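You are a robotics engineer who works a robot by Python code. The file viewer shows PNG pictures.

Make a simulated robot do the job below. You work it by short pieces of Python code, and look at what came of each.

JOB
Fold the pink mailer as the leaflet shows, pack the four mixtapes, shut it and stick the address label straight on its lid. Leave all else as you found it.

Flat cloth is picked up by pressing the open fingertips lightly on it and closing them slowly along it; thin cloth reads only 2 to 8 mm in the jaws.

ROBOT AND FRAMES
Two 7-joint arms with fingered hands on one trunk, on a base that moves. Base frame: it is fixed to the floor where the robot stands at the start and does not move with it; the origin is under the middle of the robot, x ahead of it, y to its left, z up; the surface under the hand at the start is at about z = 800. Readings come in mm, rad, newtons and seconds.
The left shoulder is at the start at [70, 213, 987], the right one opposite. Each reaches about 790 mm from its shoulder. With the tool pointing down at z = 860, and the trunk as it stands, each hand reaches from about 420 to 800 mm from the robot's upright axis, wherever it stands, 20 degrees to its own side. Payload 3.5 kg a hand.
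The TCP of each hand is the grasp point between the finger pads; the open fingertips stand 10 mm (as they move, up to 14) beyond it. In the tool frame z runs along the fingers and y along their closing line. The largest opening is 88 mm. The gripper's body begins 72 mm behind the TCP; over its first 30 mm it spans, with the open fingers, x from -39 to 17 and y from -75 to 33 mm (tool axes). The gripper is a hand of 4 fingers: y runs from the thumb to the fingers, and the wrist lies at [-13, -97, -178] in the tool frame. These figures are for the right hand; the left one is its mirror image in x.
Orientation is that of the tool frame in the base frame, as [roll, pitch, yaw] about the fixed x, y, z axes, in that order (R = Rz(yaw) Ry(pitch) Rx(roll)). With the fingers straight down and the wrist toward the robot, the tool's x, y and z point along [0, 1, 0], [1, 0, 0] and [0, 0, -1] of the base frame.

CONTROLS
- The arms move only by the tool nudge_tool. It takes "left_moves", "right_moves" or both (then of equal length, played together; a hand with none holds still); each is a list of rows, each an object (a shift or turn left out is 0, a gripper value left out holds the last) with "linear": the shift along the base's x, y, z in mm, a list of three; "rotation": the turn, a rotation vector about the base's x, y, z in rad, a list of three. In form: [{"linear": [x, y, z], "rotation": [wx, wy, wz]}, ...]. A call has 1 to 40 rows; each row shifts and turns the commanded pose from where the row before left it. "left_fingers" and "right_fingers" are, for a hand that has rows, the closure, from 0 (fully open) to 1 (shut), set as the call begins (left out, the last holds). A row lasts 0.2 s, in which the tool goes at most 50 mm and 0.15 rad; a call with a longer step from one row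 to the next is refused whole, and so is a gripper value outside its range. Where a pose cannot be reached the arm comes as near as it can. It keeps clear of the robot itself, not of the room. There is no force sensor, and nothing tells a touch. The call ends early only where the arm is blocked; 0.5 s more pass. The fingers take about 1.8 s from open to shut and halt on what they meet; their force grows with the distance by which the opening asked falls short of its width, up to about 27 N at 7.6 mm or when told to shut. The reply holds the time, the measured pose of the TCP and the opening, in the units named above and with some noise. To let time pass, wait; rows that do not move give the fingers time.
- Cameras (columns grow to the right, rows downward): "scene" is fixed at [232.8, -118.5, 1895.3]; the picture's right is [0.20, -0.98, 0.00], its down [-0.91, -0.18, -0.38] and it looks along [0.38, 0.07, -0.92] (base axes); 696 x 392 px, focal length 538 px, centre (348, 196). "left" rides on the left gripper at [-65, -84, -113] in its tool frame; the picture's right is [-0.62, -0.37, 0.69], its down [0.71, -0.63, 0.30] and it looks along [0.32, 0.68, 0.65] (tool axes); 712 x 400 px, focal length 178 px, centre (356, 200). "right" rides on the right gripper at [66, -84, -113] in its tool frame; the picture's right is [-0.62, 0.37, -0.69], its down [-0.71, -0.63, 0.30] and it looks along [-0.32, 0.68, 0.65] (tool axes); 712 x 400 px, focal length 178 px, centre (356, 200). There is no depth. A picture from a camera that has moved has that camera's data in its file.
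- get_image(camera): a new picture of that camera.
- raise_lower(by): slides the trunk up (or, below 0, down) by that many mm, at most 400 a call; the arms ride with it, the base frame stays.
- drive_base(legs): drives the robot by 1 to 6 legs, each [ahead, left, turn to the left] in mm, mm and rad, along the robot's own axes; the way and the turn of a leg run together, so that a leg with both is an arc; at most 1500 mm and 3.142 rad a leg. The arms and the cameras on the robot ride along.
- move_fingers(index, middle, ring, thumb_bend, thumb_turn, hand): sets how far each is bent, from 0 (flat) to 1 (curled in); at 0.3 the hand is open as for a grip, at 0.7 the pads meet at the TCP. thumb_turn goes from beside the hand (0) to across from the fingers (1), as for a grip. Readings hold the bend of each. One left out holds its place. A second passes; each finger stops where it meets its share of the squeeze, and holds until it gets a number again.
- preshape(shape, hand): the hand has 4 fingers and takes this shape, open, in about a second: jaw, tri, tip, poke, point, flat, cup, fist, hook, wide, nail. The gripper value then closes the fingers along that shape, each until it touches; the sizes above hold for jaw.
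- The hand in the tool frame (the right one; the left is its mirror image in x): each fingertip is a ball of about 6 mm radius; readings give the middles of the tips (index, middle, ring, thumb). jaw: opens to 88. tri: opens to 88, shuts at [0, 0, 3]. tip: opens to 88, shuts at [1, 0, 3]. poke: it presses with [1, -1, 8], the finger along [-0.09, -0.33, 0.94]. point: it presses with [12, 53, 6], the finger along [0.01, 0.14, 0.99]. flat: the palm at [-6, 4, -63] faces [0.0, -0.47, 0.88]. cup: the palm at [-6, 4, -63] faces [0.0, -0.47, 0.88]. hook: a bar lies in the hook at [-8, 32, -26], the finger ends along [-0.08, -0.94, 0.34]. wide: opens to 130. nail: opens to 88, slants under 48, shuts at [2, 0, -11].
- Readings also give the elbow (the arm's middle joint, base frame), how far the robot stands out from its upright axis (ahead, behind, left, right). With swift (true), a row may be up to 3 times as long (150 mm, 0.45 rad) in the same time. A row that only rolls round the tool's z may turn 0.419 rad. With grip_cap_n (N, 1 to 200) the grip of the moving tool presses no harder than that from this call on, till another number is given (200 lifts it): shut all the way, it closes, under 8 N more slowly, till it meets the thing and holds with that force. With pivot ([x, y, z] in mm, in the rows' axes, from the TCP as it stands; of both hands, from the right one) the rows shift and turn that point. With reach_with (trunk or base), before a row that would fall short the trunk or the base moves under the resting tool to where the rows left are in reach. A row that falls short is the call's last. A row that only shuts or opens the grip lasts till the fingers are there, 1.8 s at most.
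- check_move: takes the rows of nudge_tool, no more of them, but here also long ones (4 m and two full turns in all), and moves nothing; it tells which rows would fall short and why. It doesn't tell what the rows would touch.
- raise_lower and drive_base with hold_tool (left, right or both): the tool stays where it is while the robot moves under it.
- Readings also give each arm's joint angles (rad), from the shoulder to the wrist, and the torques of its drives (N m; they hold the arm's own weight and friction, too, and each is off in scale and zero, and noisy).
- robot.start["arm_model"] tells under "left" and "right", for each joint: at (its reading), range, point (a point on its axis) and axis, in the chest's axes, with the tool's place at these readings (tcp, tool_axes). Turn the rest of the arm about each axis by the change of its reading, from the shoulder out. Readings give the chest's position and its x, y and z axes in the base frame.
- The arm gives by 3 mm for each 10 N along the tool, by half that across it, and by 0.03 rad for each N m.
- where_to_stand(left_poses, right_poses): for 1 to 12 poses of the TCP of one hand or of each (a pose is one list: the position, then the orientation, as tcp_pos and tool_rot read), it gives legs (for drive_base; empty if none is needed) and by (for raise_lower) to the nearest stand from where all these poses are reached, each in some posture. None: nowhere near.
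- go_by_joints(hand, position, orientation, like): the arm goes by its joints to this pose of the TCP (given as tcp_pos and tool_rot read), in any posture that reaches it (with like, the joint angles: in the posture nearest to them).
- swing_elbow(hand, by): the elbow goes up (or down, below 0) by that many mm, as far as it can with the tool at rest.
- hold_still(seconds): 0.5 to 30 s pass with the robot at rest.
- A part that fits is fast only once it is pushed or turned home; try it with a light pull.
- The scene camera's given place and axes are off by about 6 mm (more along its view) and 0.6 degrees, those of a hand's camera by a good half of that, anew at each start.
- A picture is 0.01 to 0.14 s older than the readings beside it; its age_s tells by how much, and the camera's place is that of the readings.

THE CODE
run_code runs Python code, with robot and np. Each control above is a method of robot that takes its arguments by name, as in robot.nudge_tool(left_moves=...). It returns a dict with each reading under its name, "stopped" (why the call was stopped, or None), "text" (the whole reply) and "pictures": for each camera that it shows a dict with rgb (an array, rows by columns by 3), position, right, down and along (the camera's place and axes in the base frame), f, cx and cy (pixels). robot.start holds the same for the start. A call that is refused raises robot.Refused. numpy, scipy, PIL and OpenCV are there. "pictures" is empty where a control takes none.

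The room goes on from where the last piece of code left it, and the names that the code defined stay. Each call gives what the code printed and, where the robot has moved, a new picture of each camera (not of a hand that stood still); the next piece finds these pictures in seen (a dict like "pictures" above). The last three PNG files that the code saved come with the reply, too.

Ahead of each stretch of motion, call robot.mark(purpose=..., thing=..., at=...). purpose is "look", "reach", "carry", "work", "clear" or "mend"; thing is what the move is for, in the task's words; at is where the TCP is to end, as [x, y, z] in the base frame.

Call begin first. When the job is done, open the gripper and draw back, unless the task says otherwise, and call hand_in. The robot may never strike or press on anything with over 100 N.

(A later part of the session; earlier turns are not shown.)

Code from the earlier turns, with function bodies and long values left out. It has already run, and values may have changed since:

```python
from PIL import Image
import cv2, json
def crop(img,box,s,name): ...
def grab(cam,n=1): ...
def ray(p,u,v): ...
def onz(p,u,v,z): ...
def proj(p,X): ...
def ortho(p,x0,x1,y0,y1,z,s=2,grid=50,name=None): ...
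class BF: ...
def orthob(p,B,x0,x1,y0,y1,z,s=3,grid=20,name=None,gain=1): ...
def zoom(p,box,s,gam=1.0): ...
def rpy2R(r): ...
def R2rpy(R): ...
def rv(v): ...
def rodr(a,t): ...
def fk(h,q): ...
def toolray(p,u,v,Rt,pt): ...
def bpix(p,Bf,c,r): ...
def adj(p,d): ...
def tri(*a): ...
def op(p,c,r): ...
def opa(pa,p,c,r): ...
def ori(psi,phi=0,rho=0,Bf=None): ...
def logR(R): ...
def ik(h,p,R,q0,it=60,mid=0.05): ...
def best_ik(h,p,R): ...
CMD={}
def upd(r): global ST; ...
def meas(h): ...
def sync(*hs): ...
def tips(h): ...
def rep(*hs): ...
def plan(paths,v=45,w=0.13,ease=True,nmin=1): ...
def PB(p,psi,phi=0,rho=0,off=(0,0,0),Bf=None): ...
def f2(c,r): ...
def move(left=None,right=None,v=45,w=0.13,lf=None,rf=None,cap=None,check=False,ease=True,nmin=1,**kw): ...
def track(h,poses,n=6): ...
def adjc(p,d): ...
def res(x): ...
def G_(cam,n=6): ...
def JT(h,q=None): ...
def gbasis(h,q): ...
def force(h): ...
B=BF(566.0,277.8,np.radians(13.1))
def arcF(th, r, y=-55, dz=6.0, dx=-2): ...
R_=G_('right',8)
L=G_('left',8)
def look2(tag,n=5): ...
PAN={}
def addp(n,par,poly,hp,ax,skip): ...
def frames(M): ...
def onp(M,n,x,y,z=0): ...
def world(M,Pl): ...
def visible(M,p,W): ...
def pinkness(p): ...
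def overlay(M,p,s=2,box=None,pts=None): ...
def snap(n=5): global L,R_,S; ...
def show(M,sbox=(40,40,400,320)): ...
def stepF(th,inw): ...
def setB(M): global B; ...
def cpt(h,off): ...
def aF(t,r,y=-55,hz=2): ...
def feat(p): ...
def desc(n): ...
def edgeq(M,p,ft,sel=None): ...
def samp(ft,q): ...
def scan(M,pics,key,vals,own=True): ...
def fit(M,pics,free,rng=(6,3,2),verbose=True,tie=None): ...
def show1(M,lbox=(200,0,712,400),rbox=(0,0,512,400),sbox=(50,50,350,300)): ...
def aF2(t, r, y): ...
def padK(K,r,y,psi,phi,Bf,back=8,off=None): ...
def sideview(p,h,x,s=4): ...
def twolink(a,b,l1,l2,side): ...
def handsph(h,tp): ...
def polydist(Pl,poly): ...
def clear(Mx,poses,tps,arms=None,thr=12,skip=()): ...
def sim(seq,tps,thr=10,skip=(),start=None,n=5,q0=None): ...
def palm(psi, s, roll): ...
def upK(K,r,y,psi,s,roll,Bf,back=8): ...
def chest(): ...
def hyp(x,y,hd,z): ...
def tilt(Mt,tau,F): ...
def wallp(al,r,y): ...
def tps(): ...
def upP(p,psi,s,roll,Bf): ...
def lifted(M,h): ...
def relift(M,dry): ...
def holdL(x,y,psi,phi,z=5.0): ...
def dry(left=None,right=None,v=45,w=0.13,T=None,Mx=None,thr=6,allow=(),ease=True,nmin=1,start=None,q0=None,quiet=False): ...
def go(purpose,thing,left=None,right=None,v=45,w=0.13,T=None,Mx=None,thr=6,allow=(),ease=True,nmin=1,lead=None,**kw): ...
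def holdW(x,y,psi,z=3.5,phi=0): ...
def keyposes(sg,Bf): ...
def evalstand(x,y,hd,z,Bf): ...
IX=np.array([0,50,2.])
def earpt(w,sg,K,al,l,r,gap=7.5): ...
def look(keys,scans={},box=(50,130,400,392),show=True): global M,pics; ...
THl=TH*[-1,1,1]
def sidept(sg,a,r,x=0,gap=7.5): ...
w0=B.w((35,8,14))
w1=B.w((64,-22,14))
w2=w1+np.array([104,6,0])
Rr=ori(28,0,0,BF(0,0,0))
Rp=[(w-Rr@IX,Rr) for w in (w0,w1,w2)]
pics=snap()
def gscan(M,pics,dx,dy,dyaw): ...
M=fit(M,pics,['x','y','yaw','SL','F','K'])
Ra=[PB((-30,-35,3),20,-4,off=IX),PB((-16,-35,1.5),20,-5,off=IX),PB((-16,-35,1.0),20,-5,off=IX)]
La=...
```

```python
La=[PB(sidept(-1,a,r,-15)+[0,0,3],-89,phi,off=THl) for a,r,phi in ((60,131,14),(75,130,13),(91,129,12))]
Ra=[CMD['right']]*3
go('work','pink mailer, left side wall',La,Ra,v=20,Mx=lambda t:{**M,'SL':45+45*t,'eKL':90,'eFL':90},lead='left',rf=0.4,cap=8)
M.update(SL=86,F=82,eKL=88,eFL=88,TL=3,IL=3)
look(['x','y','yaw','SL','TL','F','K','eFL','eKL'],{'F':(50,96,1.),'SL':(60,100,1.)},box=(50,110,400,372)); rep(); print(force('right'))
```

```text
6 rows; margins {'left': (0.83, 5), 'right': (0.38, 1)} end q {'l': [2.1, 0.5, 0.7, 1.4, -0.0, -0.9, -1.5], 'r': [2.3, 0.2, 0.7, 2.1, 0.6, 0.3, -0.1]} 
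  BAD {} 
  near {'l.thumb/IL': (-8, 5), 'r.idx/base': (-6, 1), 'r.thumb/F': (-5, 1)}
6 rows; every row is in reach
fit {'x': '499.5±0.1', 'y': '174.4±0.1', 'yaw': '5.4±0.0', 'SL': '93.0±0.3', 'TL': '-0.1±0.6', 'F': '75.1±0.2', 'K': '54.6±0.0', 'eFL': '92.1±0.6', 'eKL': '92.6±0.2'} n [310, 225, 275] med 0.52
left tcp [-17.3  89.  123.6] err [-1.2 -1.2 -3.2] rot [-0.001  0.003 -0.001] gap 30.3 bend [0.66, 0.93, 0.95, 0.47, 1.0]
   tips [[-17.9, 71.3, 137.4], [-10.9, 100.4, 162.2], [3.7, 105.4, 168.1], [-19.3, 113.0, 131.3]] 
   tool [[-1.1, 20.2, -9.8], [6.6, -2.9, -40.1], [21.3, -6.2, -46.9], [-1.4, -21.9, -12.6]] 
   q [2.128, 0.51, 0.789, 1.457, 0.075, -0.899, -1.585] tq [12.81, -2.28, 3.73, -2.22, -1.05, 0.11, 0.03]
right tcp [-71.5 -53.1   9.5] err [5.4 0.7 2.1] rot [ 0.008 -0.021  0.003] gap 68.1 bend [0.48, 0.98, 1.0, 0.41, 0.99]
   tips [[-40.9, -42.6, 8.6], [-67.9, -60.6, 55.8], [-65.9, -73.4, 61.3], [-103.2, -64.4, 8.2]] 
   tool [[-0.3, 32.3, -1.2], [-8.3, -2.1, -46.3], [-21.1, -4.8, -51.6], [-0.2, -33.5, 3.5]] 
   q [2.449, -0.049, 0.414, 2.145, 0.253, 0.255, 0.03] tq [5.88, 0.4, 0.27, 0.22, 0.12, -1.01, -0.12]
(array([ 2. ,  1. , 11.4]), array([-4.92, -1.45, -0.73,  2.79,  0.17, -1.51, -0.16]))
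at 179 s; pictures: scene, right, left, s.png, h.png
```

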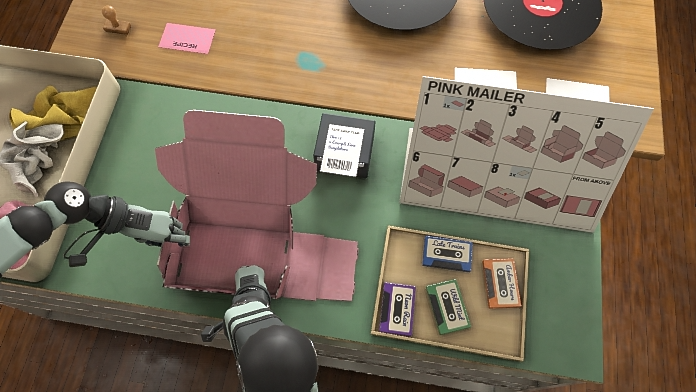

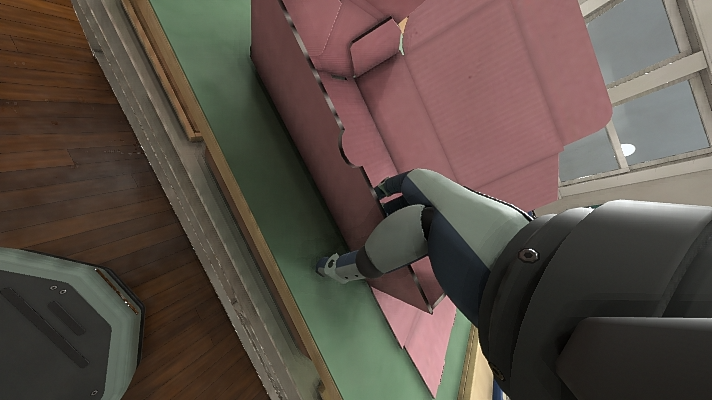

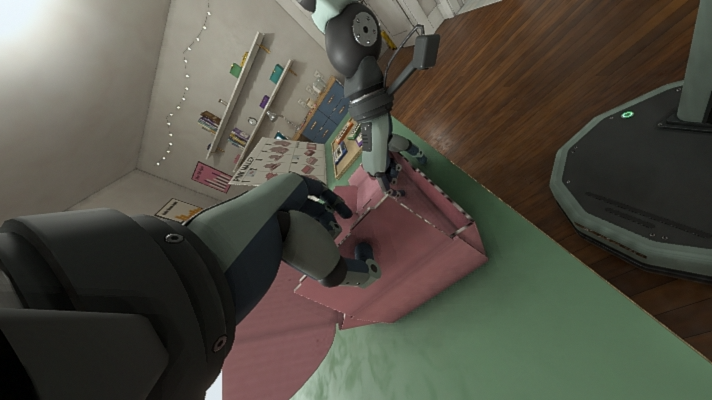

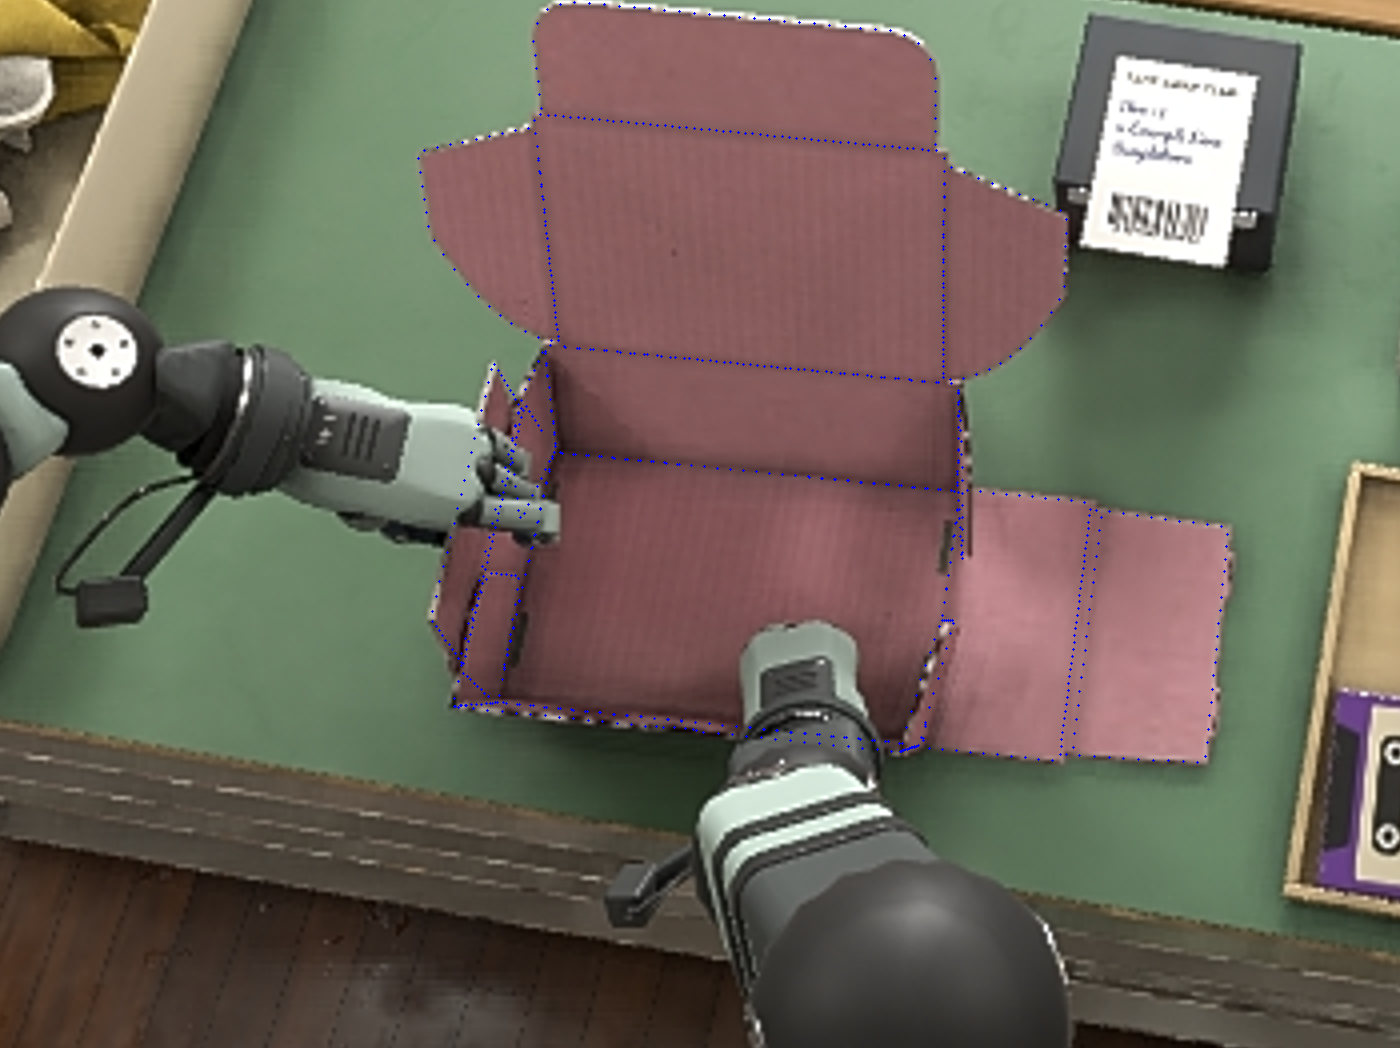

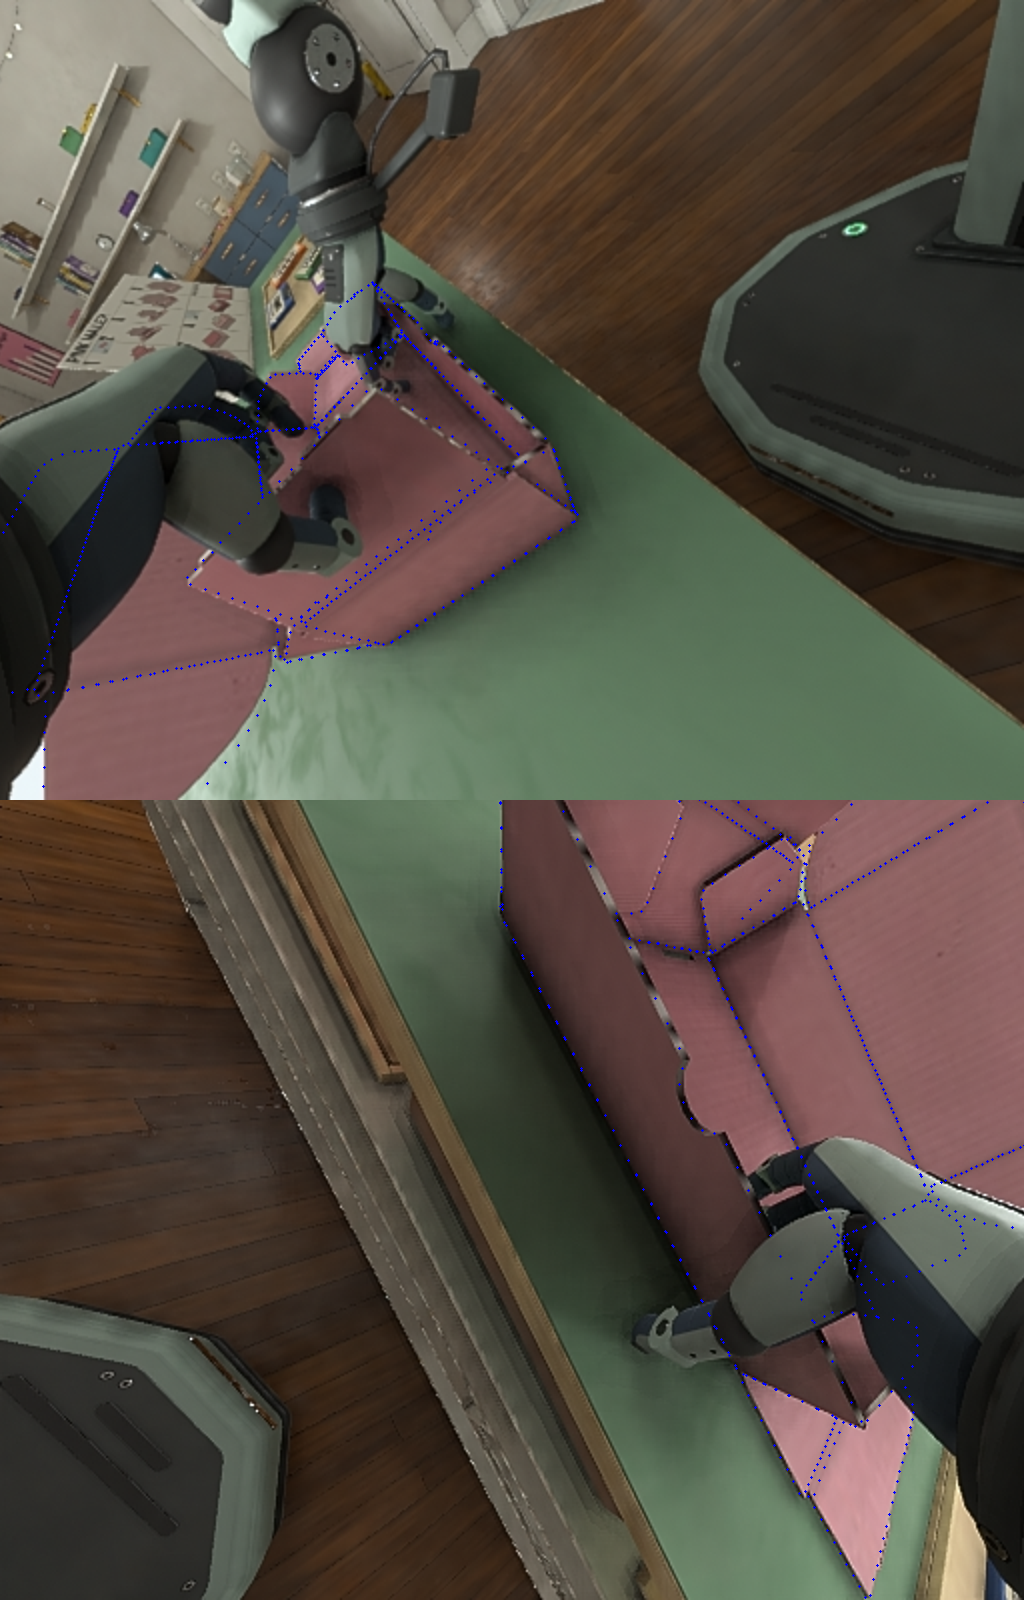

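```python
def rollpt(sg,th,r,x=0,gap=7.5,y0=108.0):
    t=np.radians(th); return np.array([x,-sg*(y0-r*np.sin(t)+gap*np.cos(t)),71+r*np.cos(t)+gap*np.sin(t)])
def pivot(h,pt,rotvec,shift=(0,0,0),pose=None):
    p,R=pose or CMD[h]; Q=rv(np.array(rotvec,float)); return pt+Q@(p-pt)+np.array(shift,float),Q@R
ax=CMD['right'][1][:,0]   # tool x
tip=CMD['right'][0]+CMD['right'][1]@np.array([0,32,-1.])
r1=pivot('right',tip,ax*np.radians(10),(0,0,-2)); print(B.l(r1[0]+r1[1]@np.array([0,-33,3])),B.l(CMD['right'][0]+CMD['right'][1]@np.array([0,-33,3])))
La=[CMD['left']]+[PB(rollpt(-1,th,r,-18)+[0,0,3],-90,phi,off=THl) for th,r,phi in ((22,60,12),(48,56,12))]
Ra=[r1]*3
go('work','pink mailer, left inner wall',La,Ra,v=[20,14,18],w=0.1,Mx=lambda t:{**M,'TL':45*t},lead='left',cap=200)
pics=snap(); best=None
M.update(IL=0); M=scan(M,pics,'TL',np.arange(0,70,2.)); M=scan(M,pics,'F',np.arange(60,96,1.))
M=fit(M,pics,['x','y','yaw','SL','TL','IL','F','K','eFL','eKL']); setB(M); show1(M,sbox=(50,110,400,372)); rep(); print(force('right'),force('left'))
```

```text
[-107.00538148  -64.21449161   16.51692209] [-108.21468225  -64.63651099    7.23773195]
6 rows; margins {'left': (0.82, 6), 'right': (0.41, 1)} end q {'l': [2.1, 0.4, 0.8, 1.4, 0.1, -0.8, -1.6], 'r': [2.3, 0.2, 0.7, 2.0, 0.6, -0.0, -0.1]} 
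  BAD {} 
  near {'r.thumb/F': (-6, 3), 'r.idx/base': (-5, 3), 'l.idx/IL': (-1, 3)}
6 rows; every row is in reach
fit {'x': '499.0±0.1', 'y': '173.3±0.1', 'yaw': '5.4±0.0', 'SL': '90.0±0.3', 'TL': '26.6±5.8', 'IL': '31.8±5.9', 'F': '80.4±0.1', 'K': '54.7±0.0', 'eFL': '-84.6±4.8', 'eKL': '94.9±0.4'} n [292, 159, 236] med 0.44
left tcp [-17.7  46.8 107.4] err [-1.8 -1.8 -3.4] rot [-0.003  0.003  0.003] gap 30.6 bend [0.66, 0.93, 0.95, 0.47, 1.0]
   tips [[-18.7, 29.1, 121.2], [-11.0, 58.1, 146.0], [3.8, 62.8, 151.9], [-19.1, 70.8, 115.1]] 
   tool [[-1.1, 20.2, -9.8], [6.6, -2.9, -40.1], [21.3, -6.2, -46.9], [-1.4, -21.9, -12.6]] 
   q [2.077, 0.424, 0.824, 1.454, 0.052, -0.827, -1.553] tq [12.51, -2.65, 3.81, -1.9, -1.01, 0.19, 0.05]
right tcp [-69.3 -49.3  13.6] err [6.3 3.  2.7] rot [ 0.008 -0.015 -0.006] gap 65.9 bend [0.52, 0.96, 0.98, 0.5, 1.0]
   tips [[-42.3, -39.7, 8.4], [-59.1, -54.4, 57.1], [-56.1, -66.9, 63.2], [-96.8, -57.6, 18.9]] 
   tool [[0.3, 29.0, -1.9], [-8.0, -2.8, -44.2], [-20.8, -5.5, -49.8], [1.0, -29.2, 1.8]] 
   q [2.44, -0.049, 0.417, 2.009, 0.253, -0.044, 0.002] tq [5.68, 0.39, 0.68, 0.96, 0.07, -1.52, -0.17]
(array([ 5.5,  1.9, 10.2]), array([-5.55, -1.52, -0.38,  3.87,  0.14, -1.82, -0.2 ])) (array([-0.9,  4. ,  4.1]), array([-1.88, -1.65, -0.46,  0.72, -0.13,  0.22, -0.01]))
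at 181 s; pictures: scene, right, left, s.png, h.png
```

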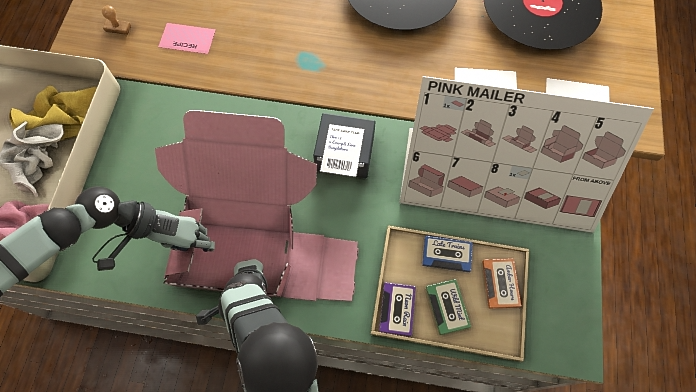

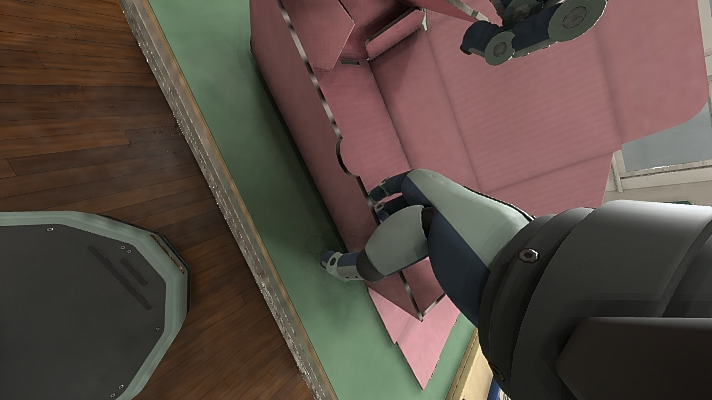

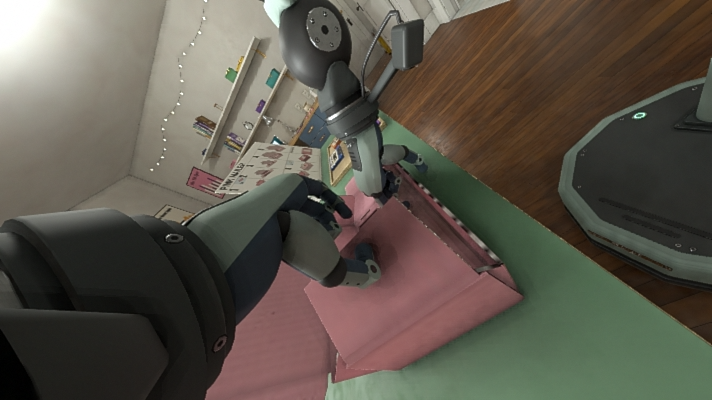

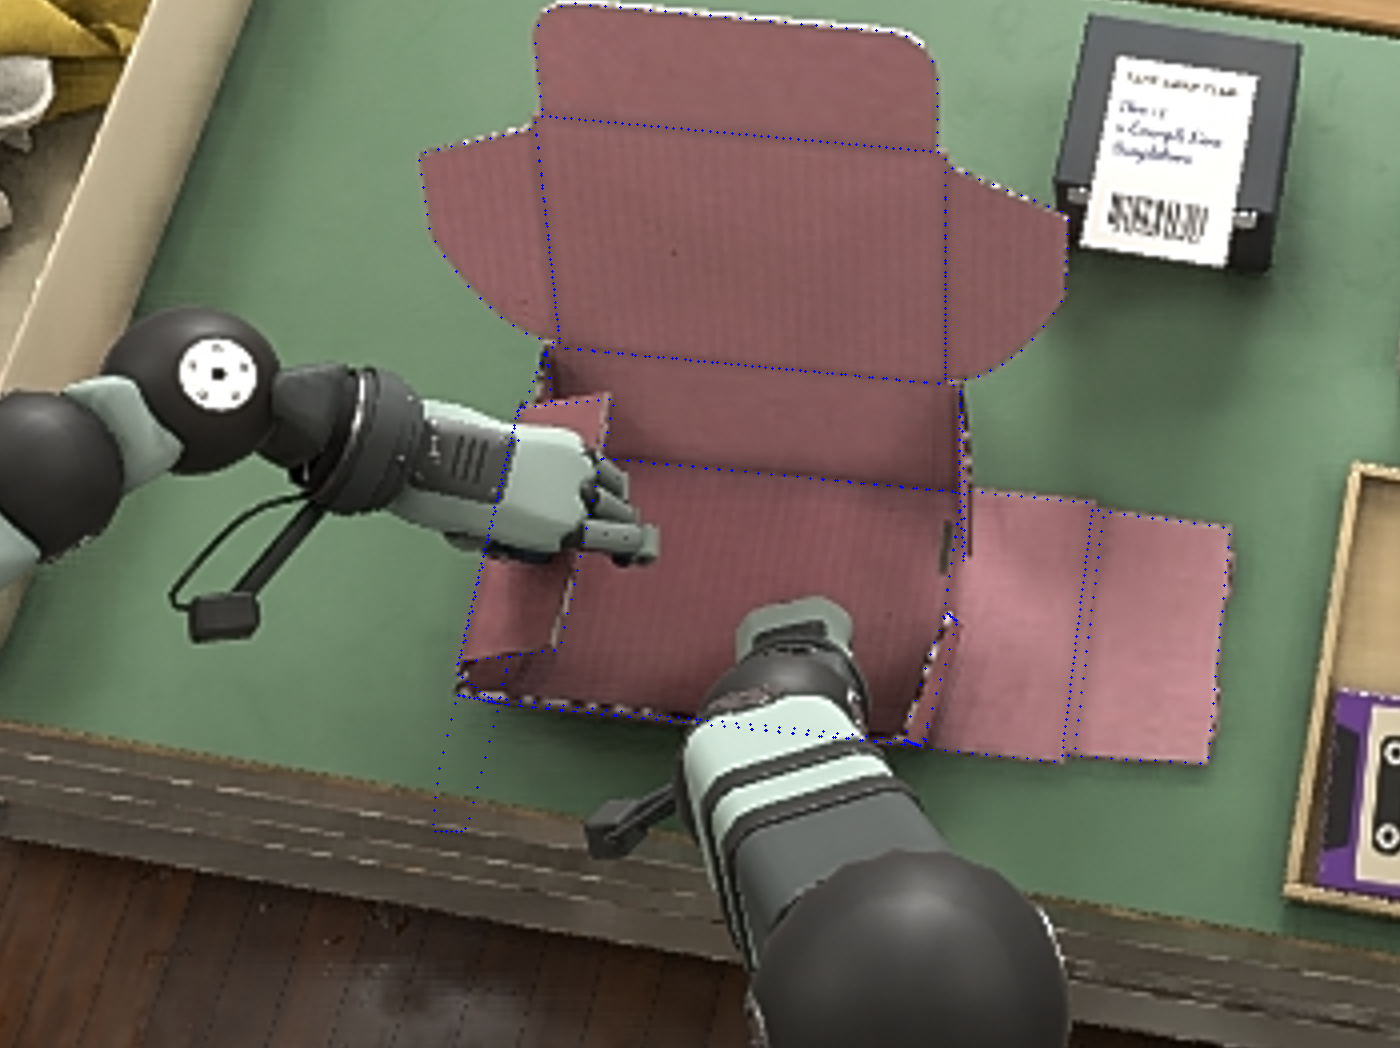

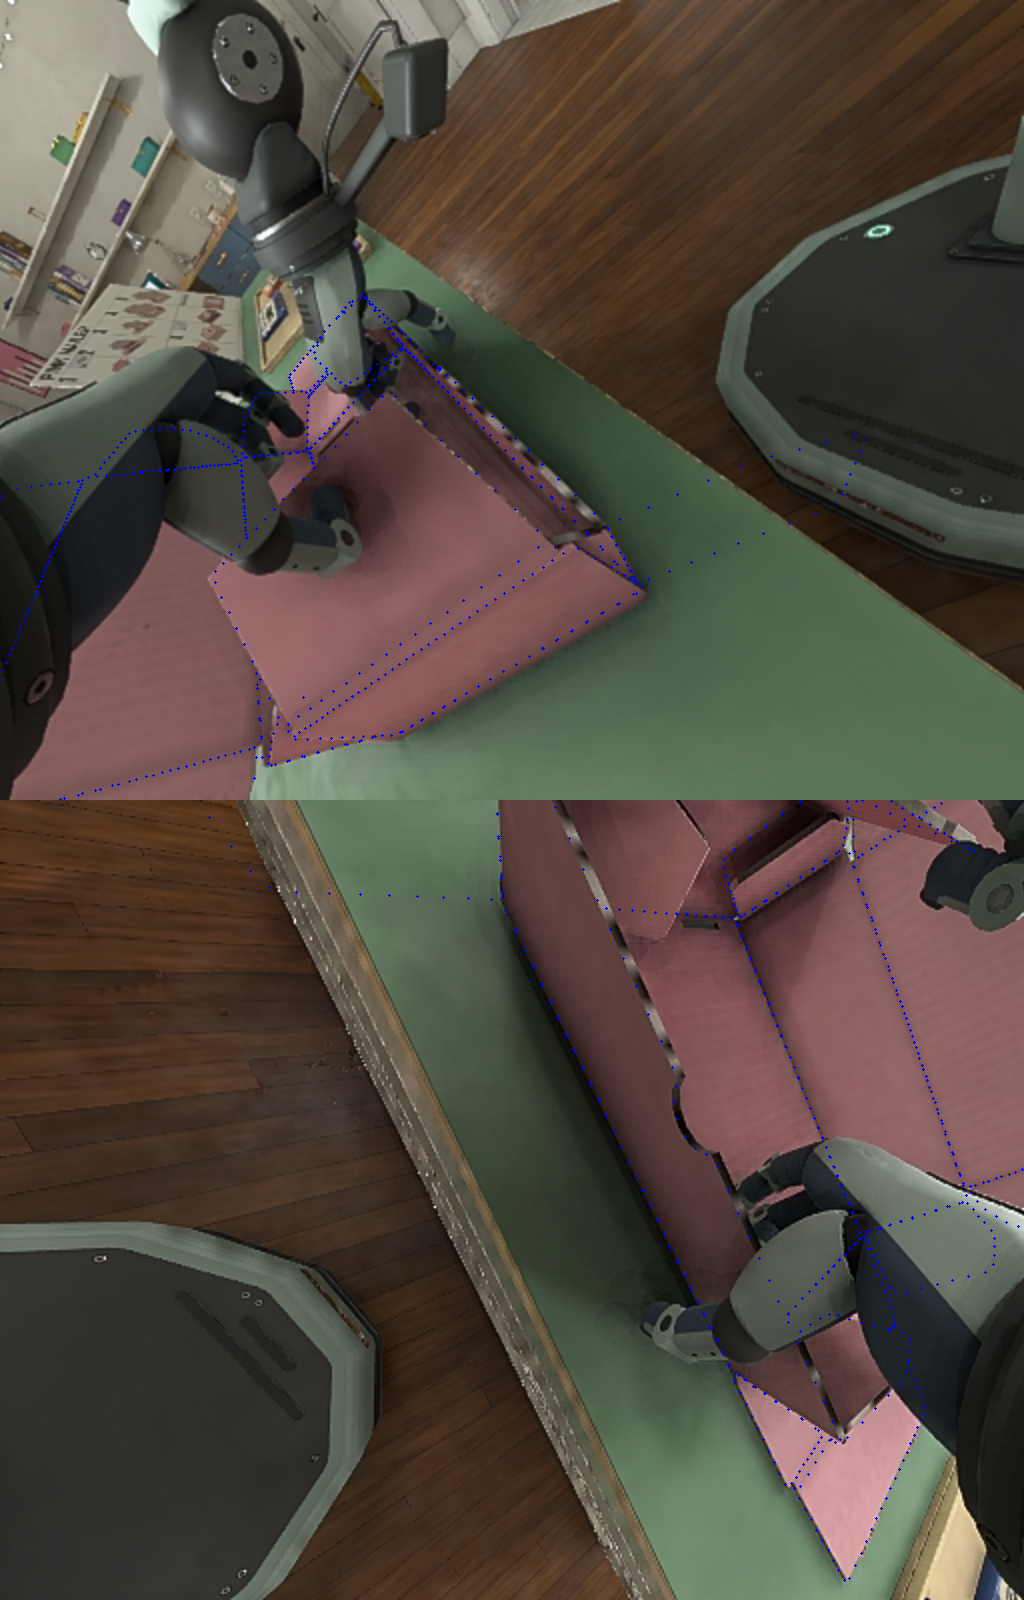

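```python
M['eFL']=92
for k in ('eKL','eFL'): M=scan(M,pics,k,np.arange(70,140,1.)); print(k,M[k])
a=np.array(zoom(R_,(270,0,520,130),4,0.8)); b=overlay(M,R_,4,(270,0,520,130)); Image.fromarray(np.vstack([a,b])).save('a.png')
a=np.array(zoom(L,(290,230,540,400),4,0.8)); Image.fromarray(a).save('b.png')
```

```text
eKL 104.0
eFL 82.0
at 181 s; pictures: a.png, b.png
```

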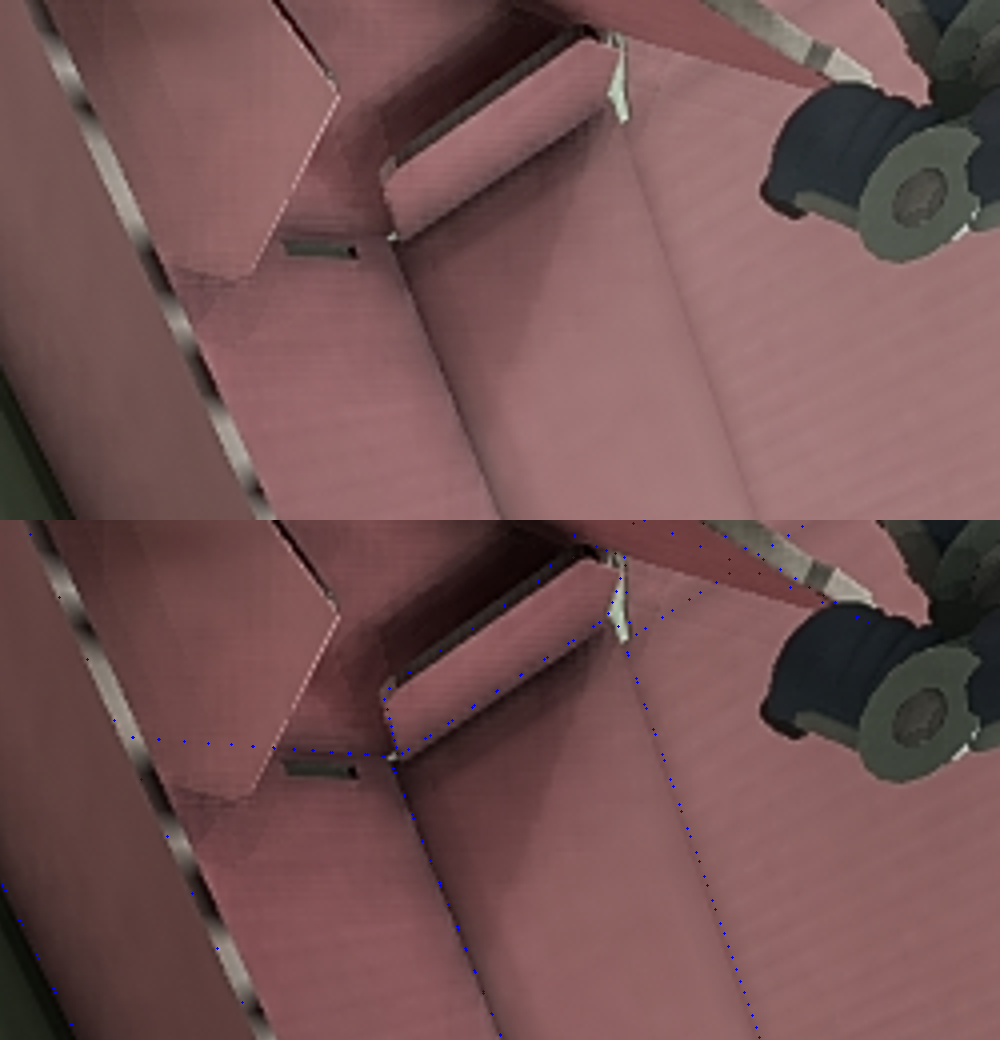

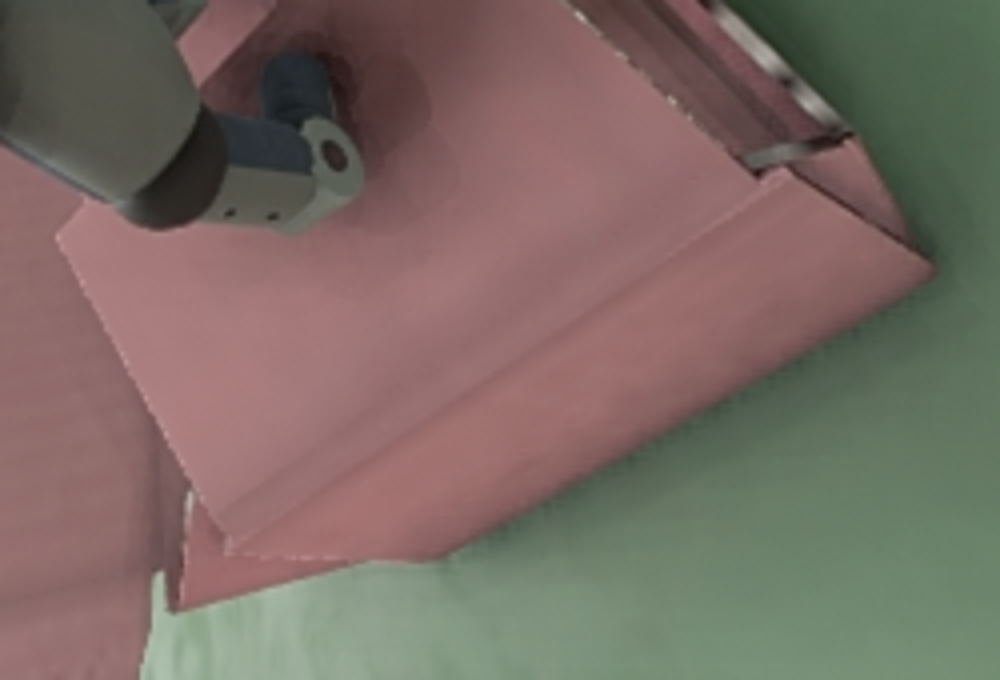

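```python
M['eFL']=92
La=[PB(rollpt(-1,th,r,-16)+[0,1,3],-90,phi,off=THl) for th,r,phi in ((68,52,12),(85,44,13))]
go('work','pink mailer, left inner wall',La,None,v=18,Mx=lambda t:{**M,'TL':29+16*t,'IL':29+16*t})
M.update(TL=45,IL=45)
pics=snap(); M=scan(M,pics,'eKL',np.arange(85,140,1.)); M=fit(M,pics,['x','y','yaw','SL','TL','IL','F','K']); setB(M); show1(M,sbox=(50,110,400,372)); rep(); print(M['eKL'],force('right'),force('left'))
```

```text
3 rows; margins {'left': (0.8, 2)} end q {'l': [2.0, 0.4, 0.8, 1.4, 0.0, -0.8, -1.6]} 
  BAD {} 
  near {'l.thumb/IL': (1, 3)}
3 rows; every row is in reach
fit {'x': '498.5±0.1', 'y': '173.3±0.1', 'yaw': '5.4±0.0', 'SL': '92.8±0.3', 'TL': '20.2±4.9', 'IL': '64.1±5.0', 'F': '80.1±0.1', 'K': '56.1±0.1'} n [294, 119, 206] med 0.44
left tcp [-14.9  38.5  82.9] err [-0.9 -3.2  3.4] rot [ 0.    -0.006 -0.006] gap 30.2 bend [0.66, 0.93, 0.95, 0.5, 1.0]
   tips [[-16.2, 21.1, 97.0], [-8.5, 50.3, 121.4], [6.2, 55.0, 127.3], [-14.9, 59.3, 90.9]] 
   tool [[-1.1, 20.2, -9.8], [6.6, -2.9, -40.1], [21.3, -6.2, -46.9], [-0.1, -18.4, -12.5]] 
   q [2.014, 0.407, 0.813, 1.44, 0.016, -0.787, -1.578] tq [9.48, -2.02, 1.3, -1.65, 0.18, 0.27, -0.06]
right tcp [-70.3 -50.3  15. ] err [4.7 2.1 4.1] rot [ 0.009 -0.015 -0.005] gap 65.9 bend [0.51, 0.96, 0.98, 0.5, 1.0]
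   tips [[-43.2, -41.0, 9.4], [-60.7, -55.9, 57.4], [-57.2, -68.7, 64.9], [-99.6, -60.2, 20.5]] 
   tool [[0.0, 29.2, -1.5], [-8.2, -3.2, -42.9], [-21.4, -5.8, -50.1], [0.2, -31.3, 2.1]] 
   q [2.436, -0.049, 0.415, 2.007, 0.251, -0.045, -0.002] tq [5.94, 1.06, 0.23, 0.51, 0.19, -1.31, -0.19]
137.0 (array([ 4.3,  2.1, 10. ]), array([-5.33, -0.84, -0.84,  3.41,  0.26, -1.61, -0.22])) (array([-1.5,  2.1, 10.8]), array([-5.25, -1.23, -2.99,  0.79,  1.1 ,  0.31, -0.11]))
at 182 s; pictures: scene, left, s.png, h.png
```

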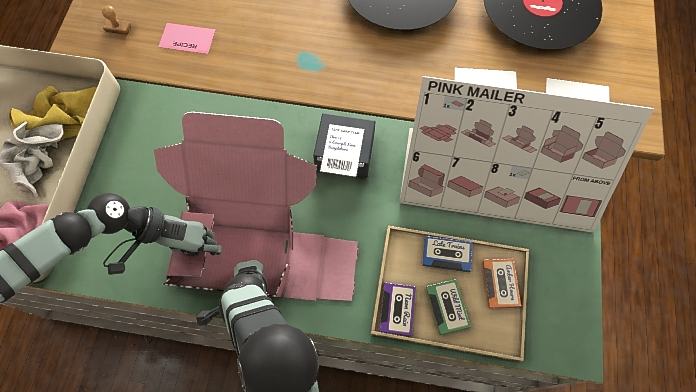

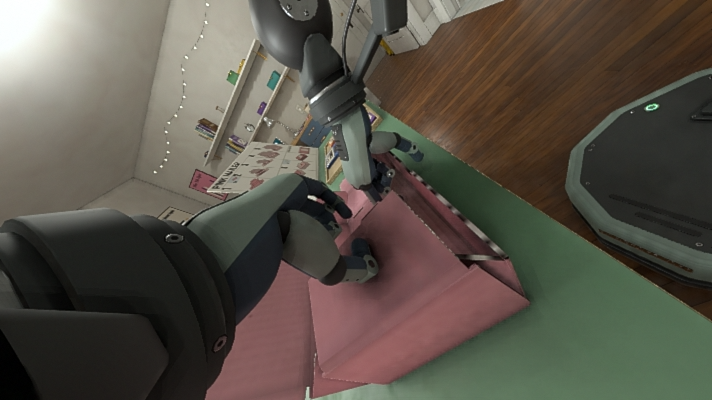

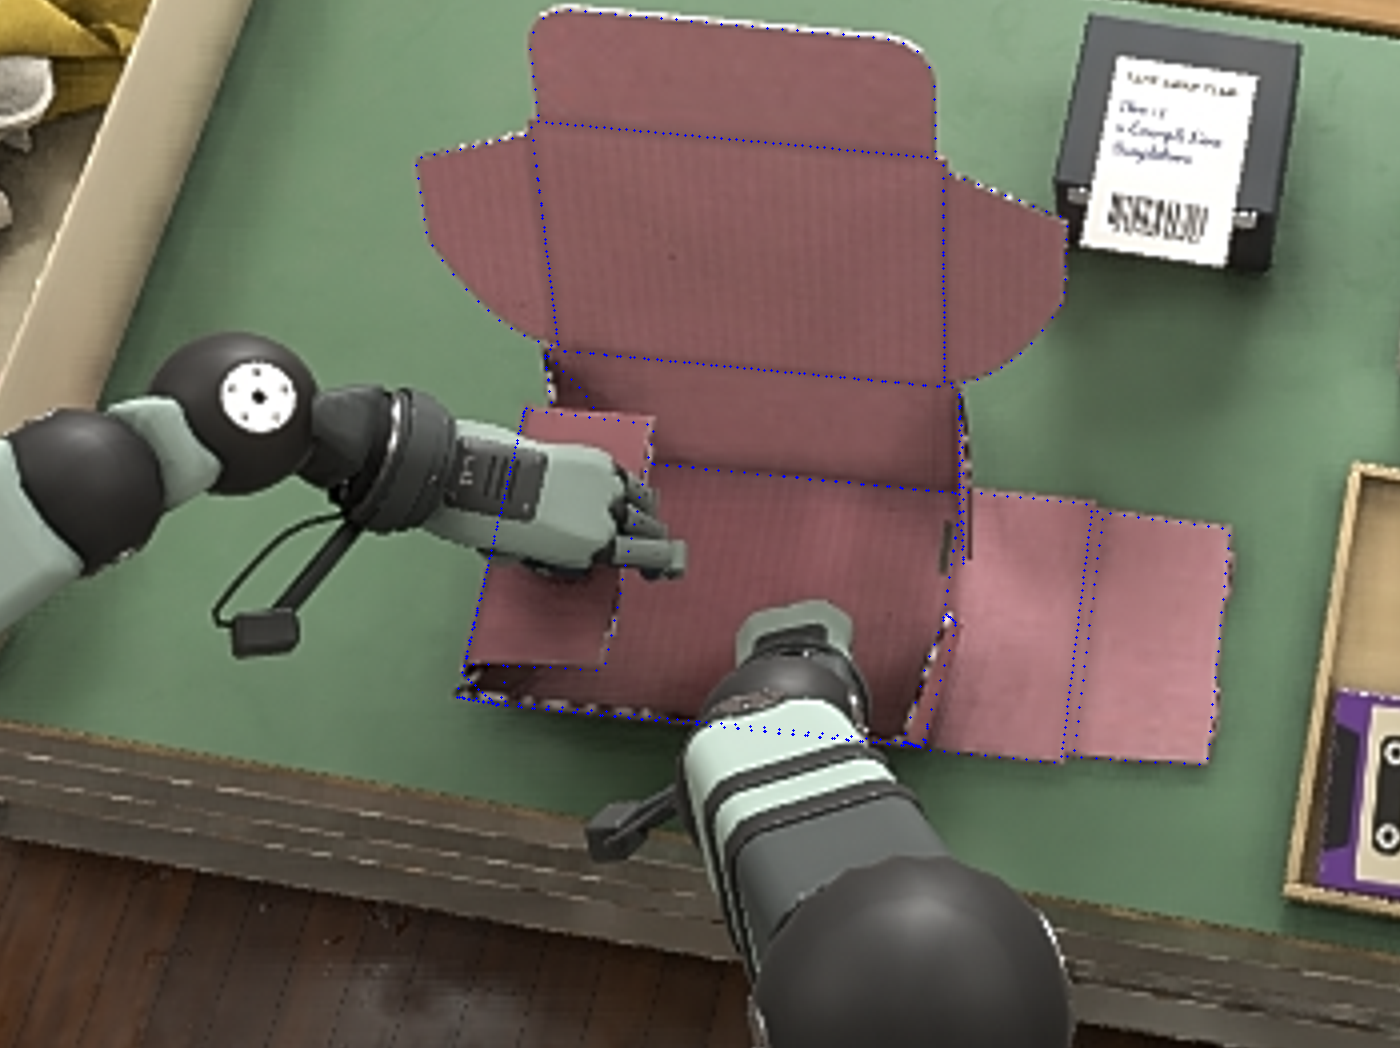

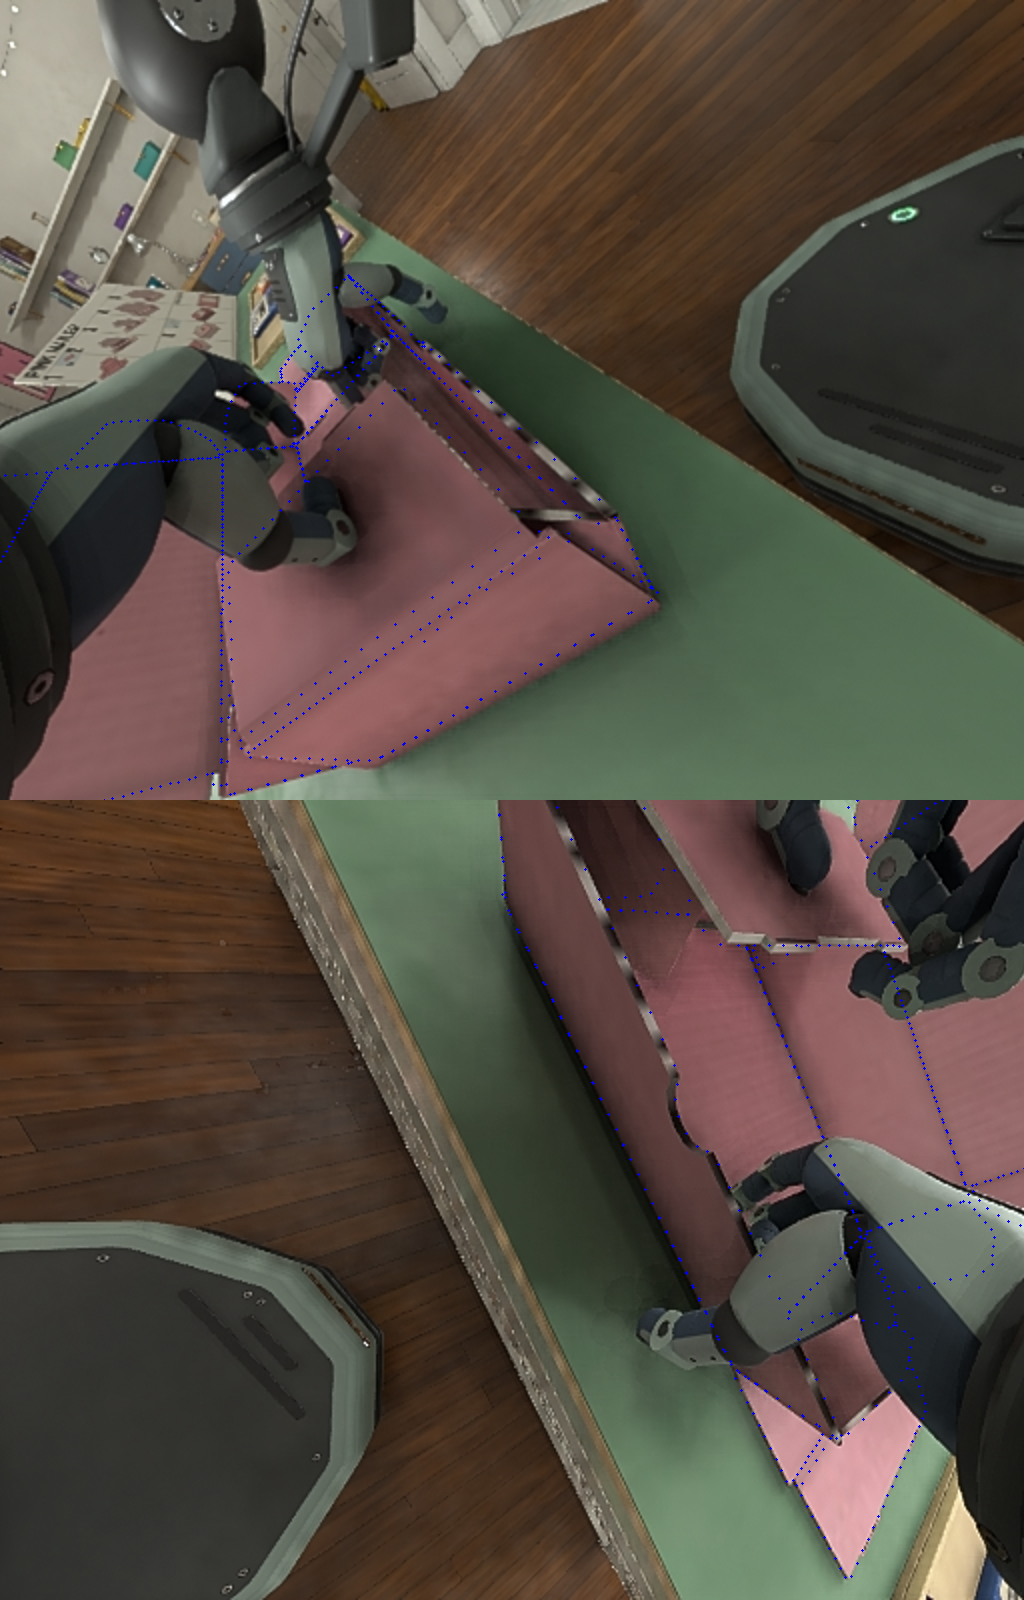

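```python
def drawpan(p,Ms,name,box,s=5,gam=0.7,cols=((255,255,0),(0,255,255),(0,255,0),(255,0,0),(255,255,255))):
    im=np.array(zoom(p,box,s,gam))
    for Mv,c in zip(Ms,cols):
        for nm in name.split():
            P_=np.array([onp(Mv,nm,x,y,-1) for x,y in PAN[nm]['poly']]); Q=np.concatenate([np.linspace(P_[i],P_[(i+1)%len(P_)],15) for i in range(len(P_))])
            for u in (proj(p,Q)-box[:2])*s:
                if abs(u).max()<9000: cv2.circle(im,(int(u[0]),int(u[1])),1,c,-1)
    return im
bx=(270,0,400,110)
Image.fromarray(np.hstack([np.array(zoom(R_,bx,6,0.55)),drawpan(R_,[{**M,'eFL':a} for a in (90,100,110,120)],'eFL',bx,6,0.55)])).save('a.png')
bx=(430,230,550,320)
Image.fromarray(np.hstack([np.array(zoom(L,bx,6,0.7)),drawpan(L,[{**M,'eFL':a} for a in (90,100,110,120)],'eFL',bx,6)])).save('b.png')
bx=(280,330,400,400)
Image.fromarray(np.hstack([np.array(zoom(L,bx,6,0.7)),drawpan(L,[{**M,'eKL':a} for a in (90,105,120,135)],'eKL',bx,6)])).save('c.png')
```

```text
at 182 s; pictures: a.png, b.png, c.png
```

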